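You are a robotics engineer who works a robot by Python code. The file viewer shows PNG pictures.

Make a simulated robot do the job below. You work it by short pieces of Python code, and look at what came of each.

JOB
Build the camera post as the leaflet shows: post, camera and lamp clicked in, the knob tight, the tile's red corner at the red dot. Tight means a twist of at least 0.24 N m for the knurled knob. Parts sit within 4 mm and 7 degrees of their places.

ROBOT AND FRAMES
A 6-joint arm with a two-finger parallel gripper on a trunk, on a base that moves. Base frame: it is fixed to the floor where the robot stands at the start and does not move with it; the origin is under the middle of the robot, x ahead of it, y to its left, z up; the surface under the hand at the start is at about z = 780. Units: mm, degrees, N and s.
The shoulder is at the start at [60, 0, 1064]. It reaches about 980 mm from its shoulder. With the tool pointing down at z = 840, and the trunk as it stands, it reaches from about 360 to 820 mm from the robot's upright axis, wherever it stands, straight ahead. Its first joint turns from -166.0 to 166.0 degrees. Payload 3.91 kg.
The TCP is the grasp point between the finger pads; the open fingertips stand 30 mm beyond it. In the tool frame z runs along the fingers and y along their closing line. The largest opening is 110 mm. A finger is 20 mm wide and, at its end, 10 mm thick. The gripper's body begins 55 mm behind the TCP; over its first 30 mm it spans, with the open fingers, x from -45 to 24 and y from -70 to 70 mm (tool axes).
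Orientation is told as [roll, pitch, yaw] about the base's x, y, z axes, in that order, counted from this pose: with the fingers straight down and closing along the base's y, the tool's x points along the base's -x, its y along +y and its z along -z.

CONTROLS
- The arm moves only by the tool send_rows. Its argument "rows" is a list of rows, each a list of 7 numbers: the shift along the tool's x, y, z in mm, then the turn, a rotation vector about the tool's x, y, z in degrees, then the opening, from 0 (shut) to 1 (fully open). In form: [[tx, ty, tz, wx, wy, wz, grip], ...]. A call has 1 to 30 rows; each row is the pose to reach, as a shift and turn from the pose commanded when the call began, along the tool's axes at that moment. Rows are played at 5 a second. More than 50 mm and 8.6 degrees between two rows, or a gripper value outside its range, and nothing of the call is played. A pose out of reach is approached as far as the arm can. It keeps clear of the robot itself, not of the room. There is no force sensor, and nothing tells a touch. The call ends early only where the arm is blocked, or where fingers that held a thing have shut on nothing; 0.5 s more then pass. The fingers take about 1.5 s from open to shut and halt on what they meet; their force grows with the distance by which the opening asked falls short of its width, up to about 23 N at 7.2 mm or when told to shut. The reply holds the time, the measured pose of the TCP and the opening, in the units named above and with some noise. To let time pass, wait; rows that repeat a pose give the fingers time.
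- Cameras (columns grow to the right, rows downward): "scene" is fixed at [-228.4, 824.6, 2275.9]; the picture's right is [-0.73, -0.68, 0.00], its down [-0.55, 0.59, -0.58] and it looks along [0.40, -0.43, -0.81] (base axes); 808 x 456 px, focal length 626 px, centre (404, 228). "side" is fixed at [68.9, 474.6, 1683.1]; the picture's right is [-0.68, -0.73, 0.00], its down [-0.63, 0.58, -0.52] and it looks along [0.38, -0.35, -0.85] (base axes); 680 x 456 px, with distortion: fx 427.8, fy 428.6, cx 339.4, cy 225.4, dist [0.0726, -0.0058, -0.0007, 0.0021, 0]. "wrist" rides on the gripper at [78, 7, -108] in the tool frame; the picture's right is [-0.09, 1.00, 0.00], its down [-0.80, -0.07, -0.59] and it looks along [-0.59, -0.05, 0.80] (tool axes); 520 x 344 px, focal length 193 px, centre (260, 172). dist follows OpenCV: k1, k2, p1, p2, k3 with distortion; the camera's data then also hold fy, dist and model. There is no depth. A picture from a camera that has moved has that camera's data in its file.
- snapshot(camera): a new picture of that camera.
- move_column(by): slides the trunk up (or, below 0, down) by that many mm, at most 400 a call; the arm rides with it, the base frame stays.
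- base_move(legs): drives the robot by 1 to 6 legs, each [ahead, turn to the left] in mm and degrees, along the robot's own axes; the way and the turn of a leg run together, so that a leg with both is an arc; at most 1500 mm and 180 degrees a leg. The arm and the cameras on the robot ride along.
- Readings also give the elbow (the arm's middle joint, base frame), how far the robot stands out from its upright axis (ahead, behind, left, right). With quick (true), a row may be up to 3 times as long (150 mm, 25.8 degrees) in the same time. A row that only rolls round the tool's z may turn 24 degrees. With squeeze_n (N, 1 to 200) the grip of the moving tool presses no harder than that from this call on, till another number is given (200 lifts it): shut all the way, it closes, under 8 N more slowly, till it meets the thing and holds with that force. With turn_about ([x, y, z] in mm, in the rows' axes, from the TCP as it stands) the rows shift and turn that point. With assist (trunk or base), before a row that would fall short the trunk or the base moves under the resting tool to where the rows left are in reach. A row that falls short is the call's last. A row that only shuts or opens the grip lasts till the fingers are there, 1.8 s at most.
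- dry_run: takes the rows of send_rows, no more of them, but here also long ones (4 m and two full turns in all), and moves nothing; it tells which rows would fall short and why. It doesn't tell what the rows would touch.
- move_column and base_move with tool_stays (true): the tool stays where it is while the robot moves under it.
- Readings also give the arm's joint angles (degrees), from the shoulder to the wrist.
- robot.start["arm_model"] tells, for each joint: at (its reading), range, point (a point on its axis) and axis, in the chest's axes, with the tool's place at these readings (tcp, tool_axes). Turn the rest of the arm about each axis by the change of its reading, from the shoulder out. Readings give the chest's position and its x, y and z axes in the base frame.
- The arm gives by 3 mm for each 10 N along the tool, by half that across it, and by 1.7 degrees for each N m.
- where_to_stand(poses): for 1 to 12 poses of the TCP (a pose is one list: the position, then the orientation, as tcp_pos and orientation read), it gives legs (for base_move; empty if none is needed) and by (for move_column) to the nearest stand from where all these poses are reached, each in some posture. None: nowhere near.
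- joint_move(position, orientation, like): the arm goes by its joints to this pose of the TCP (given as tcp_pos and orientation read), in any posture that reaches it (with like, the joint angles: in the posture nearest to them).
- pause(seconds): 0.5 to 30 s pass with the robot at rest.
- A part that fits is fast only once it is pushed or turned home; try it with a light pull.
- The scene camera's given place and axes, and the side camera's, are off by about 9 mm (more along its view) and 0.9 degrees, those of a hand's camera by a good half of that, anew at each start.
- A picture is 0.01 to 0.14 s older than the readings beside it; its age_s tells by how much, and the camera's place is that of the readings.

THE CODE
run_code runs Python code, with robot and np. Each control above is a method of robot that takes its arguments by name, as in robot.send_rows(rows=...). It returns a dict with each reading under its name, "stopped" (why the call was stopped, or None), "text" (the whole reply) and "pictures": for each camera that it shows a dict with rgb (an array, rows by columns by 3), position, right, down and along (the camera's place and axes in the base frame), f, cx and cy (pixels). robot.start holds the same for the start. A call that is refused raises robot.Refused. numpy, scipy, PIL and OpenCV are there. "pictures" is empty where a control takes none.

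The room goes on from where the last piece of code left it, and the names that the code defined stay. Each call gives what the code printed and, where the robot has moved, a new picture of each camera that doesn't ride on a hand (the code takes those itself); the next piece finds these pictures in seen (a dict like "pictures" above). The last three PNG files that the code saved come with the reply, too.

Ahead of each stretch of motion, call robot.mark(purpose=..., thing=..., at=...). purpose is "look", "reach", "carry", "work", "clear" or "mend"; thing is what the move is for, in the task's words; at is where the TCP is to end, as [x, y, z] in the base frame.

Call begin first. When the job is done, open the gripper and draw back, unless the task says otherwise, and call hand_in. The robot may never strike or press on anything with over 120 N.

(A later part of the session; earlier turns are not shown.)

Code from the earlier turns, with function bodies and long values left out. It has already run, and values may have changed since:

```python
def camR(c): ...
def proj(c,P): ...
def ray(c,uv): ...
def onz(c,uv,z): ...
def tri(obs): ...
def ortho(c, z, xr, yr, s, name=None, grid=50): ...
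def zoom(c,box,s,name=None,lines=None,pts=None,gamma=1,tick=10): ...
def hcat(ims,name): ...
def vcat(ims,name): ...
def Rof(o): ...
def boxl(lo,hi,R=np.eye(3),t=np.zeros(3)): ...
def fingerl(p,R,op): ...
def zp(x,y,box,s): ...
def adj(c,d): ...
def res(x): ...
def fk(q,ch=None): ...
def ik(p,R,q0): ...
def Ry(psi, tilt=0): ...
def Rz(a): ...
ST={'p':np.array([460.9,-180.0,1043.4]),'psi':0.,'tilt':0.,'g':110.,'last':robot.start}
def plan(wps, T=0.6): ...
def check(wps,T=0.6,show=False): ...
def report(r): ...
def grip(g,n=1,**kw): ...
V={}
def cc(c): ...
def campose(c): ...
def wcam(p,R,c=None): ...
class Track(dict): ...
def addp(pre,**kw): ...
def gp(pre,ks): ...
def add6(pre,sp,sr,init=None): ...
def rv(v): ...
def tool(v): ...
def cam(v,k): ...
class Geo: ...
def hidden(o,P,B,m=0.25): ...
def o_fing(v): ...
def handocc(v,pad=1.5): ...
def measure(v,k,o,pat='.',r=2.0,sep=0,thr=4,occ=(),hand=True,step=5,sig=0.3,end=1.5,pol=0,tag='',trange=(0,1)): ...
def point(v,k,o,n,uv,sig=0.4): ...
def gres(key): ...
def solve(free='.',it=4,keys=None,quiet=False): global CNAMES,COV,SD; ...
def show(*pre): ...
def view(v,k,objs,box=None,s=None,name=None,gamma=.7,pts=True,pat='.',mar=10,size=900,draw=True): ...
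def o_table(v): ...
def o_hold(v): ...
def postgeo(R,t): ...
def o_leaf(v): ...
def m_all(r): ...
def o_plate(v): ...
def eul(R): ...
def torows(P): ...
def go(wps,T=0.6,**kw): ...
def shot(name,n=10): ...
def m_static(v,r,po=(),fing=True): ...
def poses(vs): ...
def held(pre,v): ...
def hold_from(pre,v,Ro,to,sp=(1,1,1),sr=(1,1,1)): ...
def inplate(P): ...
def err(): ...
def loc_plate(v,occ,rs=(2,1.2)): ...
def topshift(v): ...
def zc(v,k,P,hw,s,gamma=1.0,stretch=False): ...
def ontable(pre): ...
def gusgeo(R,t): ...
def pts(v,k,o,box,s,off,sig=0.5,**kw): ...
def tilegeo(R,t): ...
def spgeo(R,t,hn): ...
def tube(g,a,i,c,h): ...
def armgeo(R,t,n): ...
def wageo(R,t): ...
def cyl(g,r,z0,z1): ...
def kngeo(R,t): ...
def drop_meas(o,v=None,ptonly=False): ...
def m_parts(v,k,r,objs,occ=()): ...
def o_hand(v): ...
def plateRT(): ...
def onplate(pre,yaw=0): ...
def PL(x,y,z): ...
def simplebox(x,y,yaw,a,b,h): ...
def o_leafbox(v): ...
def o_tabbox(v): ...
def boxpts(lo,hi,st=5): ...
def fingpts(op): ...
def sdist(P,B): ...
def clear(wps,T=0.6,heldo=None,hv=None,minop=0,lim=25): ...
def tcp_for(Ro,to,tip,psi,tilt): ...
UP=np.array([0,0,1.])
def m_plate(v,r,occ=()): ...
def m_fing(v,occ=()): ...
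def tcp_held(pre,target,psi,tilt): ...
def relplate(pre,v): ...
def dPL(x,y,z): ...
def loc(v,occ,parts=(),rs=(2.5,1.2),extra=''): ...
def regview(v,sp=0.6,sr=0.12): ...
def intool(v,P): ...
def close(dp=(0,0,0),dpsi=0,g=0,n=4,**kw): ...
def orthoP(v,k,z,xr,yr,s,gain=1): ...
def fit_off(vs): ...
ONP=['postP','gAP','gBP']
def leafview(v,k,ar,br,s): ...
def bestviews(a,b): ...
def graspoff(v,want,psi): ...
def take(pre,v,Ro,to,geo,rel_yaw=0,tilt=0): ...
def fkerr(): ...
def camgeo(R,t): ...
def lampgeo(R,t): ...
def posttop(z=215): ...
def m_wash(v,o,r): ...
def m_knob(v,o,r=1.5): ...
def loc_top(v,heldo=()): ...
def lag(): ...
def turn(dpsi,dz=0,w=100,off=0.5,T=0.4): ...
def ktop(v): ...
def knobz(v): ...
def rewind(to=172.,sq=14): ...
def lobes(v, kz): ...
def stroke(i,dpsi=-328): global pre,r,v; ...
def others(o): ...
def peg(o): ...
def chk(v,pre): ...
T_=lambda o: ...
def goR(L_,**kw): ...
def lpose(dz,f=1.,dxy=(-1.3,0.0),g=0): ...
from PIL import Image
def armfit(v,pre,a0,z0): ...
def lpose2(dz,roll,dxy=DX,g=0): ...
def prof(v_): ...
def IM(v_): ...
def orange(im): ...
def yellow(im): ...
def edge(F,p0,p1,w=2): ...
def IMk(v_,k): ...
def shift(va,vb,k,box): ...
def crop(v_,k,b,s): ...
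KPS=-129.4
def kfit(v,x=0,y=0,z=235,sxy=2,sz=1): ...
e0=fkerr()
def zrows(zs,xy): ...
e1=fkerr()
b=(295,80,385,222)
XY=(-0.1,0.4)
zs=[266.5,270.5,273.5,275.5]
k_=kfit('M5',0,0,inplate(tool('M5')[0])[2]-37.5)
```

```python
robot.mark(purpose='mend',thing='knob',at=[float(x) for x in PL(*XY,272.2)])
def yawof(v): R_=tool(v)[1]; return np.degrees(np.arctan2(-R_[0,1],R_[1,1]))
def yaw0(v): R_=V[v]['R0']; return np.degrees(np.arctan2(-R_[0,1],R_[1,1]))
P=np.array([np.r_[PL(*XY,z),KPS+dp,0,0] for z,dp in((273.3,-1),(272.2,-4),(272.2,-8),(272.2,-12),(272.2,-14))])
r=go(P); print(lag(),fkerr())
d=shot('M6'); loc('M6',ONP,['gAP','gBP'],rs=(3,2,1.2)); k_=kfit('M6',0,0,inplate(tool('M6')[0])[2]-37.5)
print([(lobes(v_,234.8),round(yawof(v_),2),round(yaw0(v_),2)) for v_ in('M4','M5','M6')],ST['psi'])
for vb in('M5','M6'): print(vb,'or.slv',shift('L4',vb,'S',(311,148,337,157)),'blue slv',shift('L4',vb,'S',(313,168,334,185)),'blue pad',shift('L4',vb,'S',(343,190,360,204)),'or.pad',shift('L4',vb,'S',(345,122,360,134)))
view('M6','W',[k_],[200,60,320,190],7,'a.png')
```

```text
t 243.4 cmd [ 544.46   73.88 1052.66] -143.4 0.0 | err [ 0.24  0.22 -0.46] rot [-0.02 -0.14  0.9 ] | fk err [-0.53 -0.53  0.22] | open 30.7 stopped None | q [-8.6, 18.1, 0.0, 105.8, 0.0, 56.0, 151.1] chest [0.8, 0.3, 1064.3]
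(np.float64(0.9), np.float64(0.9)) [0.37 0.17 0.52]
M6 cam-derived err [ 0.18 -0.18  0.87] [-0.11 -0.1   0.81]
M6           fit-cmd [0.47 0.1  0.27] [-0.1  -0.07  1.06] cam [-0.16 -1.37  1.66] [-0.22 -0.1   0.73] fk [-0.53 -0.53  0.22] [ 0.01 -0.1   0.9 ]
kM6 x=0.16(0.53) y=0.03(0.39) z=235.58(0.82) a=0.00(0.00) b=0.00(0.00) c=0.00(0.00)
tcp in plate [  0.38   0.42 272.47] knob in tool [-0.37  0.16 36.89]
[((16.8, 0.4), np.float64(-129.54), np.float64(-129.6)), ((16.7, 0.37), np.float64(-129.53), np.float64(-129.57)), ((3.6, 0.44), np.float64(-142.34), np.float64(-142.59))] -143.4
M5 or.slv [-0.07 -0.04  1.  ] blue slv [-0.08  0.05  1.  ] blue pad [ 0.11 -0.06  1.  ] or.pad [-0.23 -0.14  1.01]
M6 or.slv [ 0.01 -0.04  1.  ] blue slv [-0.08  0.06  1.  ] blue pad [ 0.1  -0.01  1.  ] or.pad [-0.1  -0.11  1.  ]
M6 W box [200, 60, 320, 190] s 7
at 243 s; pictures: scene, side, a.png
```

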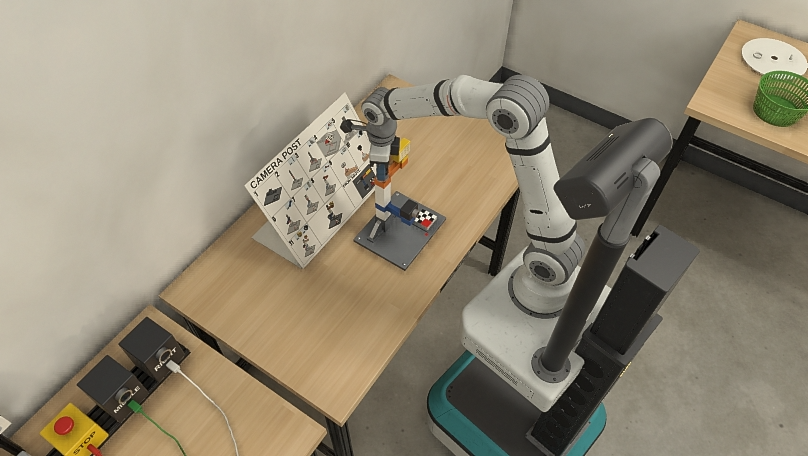

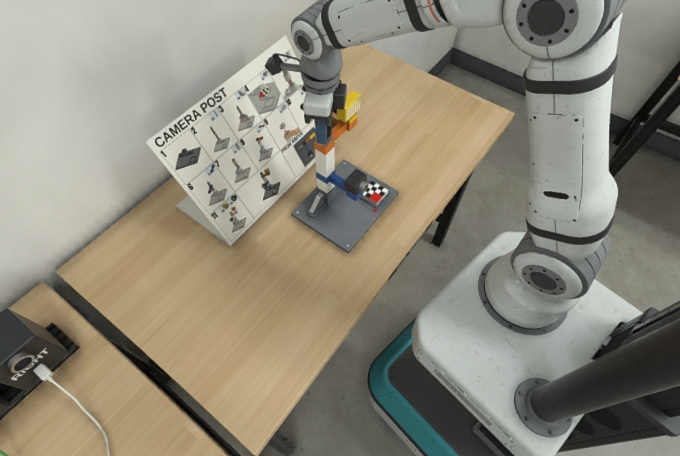

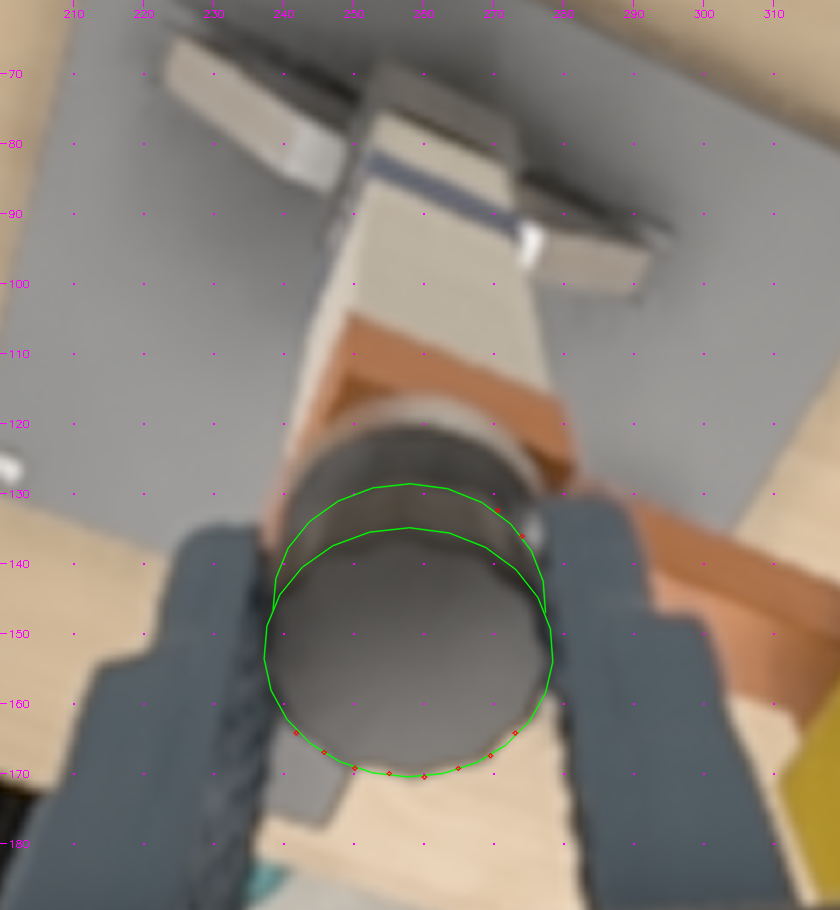

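```python
robot.mark(purpose='mend',thing='post',at=[float(x) for x in PL(*XY,275.3)])
r=go(np.array([np.r_[PL(*XY,z),p_,0,0] for z,p_ in((273.8,-142.9),(275.3,-142.7))])); e1=fkerr(); print(e1,lag())
d=shot('M7'); loc('M7',ONP,['gAP','gBP'],rs=(3,2,1.2)); zz=inplate(tool('M7')[0])[2]; print(zz)
sh=shift('M6','M7','S',(313,168,334,185)); print(sh,shift('M6','M7','S',(345,122,360,134)))
if e1[2]<-1.9 and zz<273.2:
    pend=PL(-10,-30,420)
    robot.mark(purpose='clear',thing='knob',at=[float(x) for x in pend])
    r=grip(52)
    P=clear([dict(p=ST['p']+UP*55,v=110),dict(p=pend,v=170,g=90)],lim=40)
    if r['opening']>45: r=go(P)
    d=shot('F2'); loc('F2',ONP,['tP','gAP','gBP'],rs=(3,2,1.2))
    for vb in('F1','F2'): print(vb,'knob',shift('L4',vb,'S',(316,122,331,143)),'or.slv',shift('L4',vb,'S',(311,148,337,157)),'blue slv',shift('L4',vb,'S',(313,168,334,185)),'blue pad',shift('L4',vb,'S',(343,190,360,204)),'or.pad',shift('L4',vb,'S',(345,122,360,134)))
    view('F2','W',['lP','oQ','kP','cP','bQ','tP','gAP','gBP'],[160,40,360,200],5,'a.png',pts=False)
    view('F2','W',['lP'],[160,10,400,200],5,'b.png',draw=False)
    view('F2','S',['lP','oQ','kP','cP','bQ','tP','gAP'],[295,80,400,225],7,'c.png',pts=False)
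```

```text
t 243.9 cmd [ 544.46   73.88 1055.76] -142.7 0.0 | err [ 0.34  0.42 -3.56] rot [ 0.   0.  -0.1] | fk err [ 0.04  0.26 -2.41] | open 30.6 stopped None | q [-8.7, 18.1, 0.0, 105.7, 0.0, 56.1, 151.4] chest [1.2, 0.2, 1064.2]
[ 0.94  0.96 -2.11] (np.float64(-0.1), np.float64(-0.0))
M7 cam-derived err [ 0.59  0.61 -2.46] [-0.13 -0.04 -0.04]
M7           fit-cmd [ 0.61  0.21 -2.93] [-0.1   0.06 -0.01] cam [-0.67 -0.72 -3.97] [-0.27  0.02 -0.09] fk [ 0.04  0.26 -2.41] [ 0.01 -0.1  -0.  ]
272.3655961938131
[-0.01  0.01  1.  ] [-0.09 -0.01  1.  ]
t 245.3 cmd [ 544.46   73.88 1055.76] -142.7 0.0 | err [-0.06  0.92  0.04] rot [ 0.   0.  -0.1] | fk err [-0.95  0.29 -0.13] | open 52.3 stopped None | q [-8.7, 18.0, 0.0, 105.4, 0.0, 56.6, 151.4] chest [-0.0, 0.2, 1063.9]
9 rows; q min [ -8.75  10.85   0.    91.78   0.01  57.19 147.81] max [ -5.12  17.9    0.   104.91   0.01  77.36 151.44] end [ -5.12  10.85   0.    91.78   0.01  77.36 147.81] max step [1.   1.34 0.   2.53 0.   3.87 1.  ]
{'fing-postP': (22.4, 1), 'fing-oQ': (21.0, 1), 'fing-wP': (14.4, 1), 'fing-kP': (9.9, 1), 'fing-lP': (18.4, 1)}
t 247.7 cmd [ 539.63   42.27 1200.46] -142.7 0.0 | err [-0.33  1.93 -3.06] rot [-0.08 -0.06 -0.1 ] | fk err [-1.44  0.99 -2.48] | open 90.9 stopped None | q [-5.2, 10.7, 0.0, 92.4, -0.1, 76.9, 147.9] chest [-0.1, 0.1, 1063.9]
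F2 cam-derived err [-0.89  1.34 -2.08] [-0.27  0.02 -0.05]
F2           fit-cmd [-0.43  1.09 -2.13] [-0.18 -0.03 -0.02] cam [-1.92 -0.4  -1.91] [-0.44  0.05 -0.12] fk [-1.44  0.99 -2.48] [-0.1  -0.01  0.02]
F1 knob [ 1.26 -0.56  0.97] or.slv [ 0.84 -0.5   1.  ] blue slv [ 0.39 -0.11  1.  ] blue pad [0.43 0.29 0.99] or.pad [0.79 0.01 0.99]
F2 knob [-0.02 -0.05  0.97] or.slv [-0.01 -0.09  0.99] blue slv [-0.09  0.06  1.  ] blue pad [ 0.08 -0.08  1.  ] or.pad [-0.19 -0.14  0.99]
F2 W box [160, 40, 360, 200] s 5
F2 W box [160, 10, 400, 200] s 5
F2 S box [295, 80, 400, 225] s 7
at 248 s; pictures: scene, side, a.png, b.png, c.png
```

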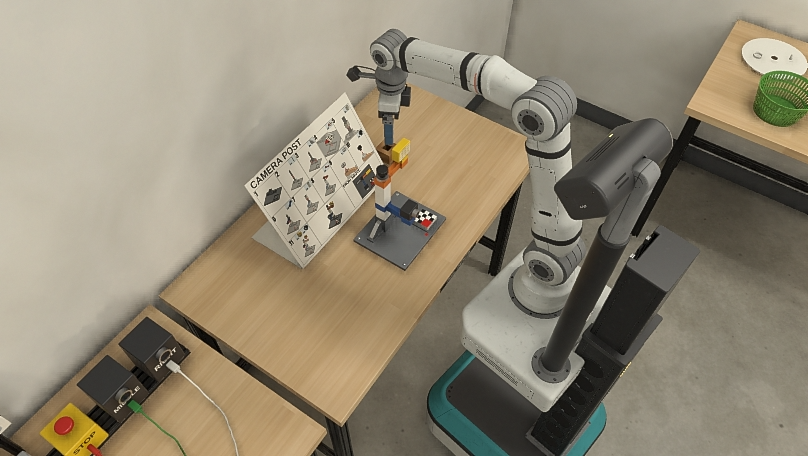

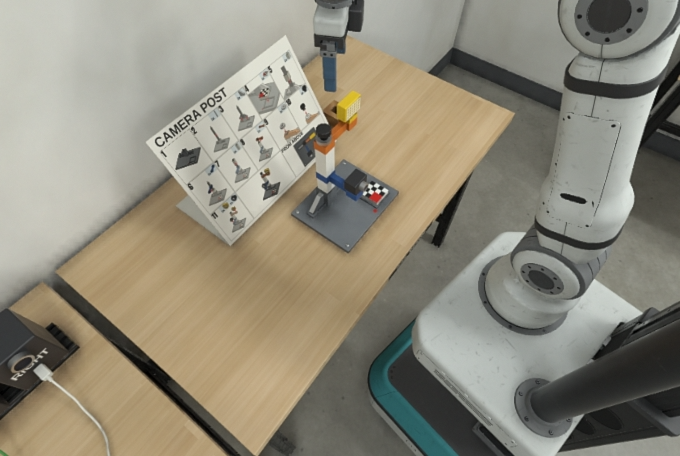

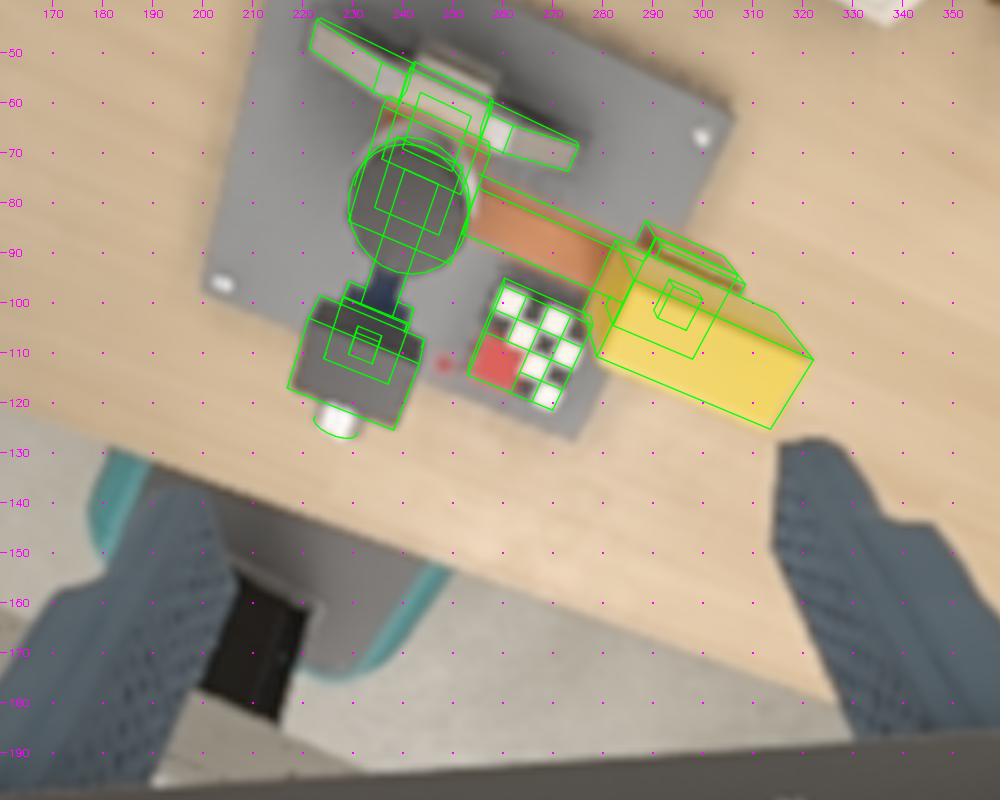

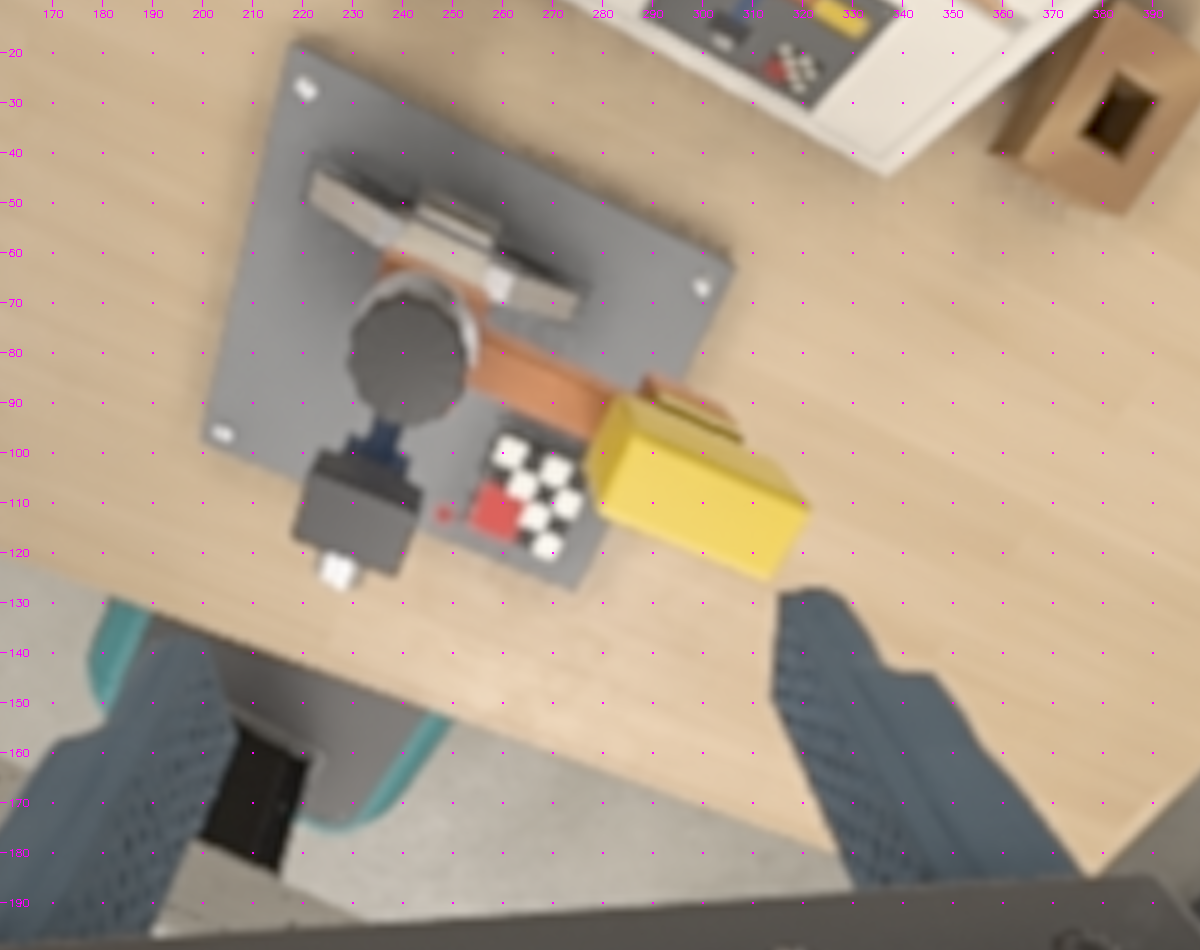

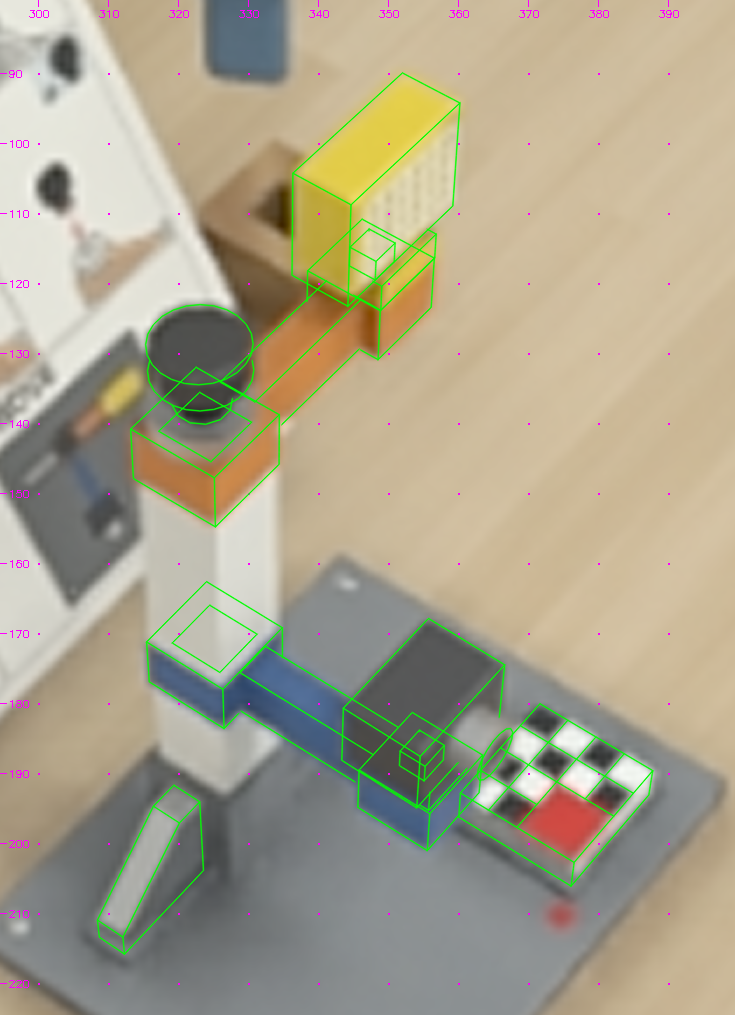

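Request:
hand_in()

```text
Handed in.
```

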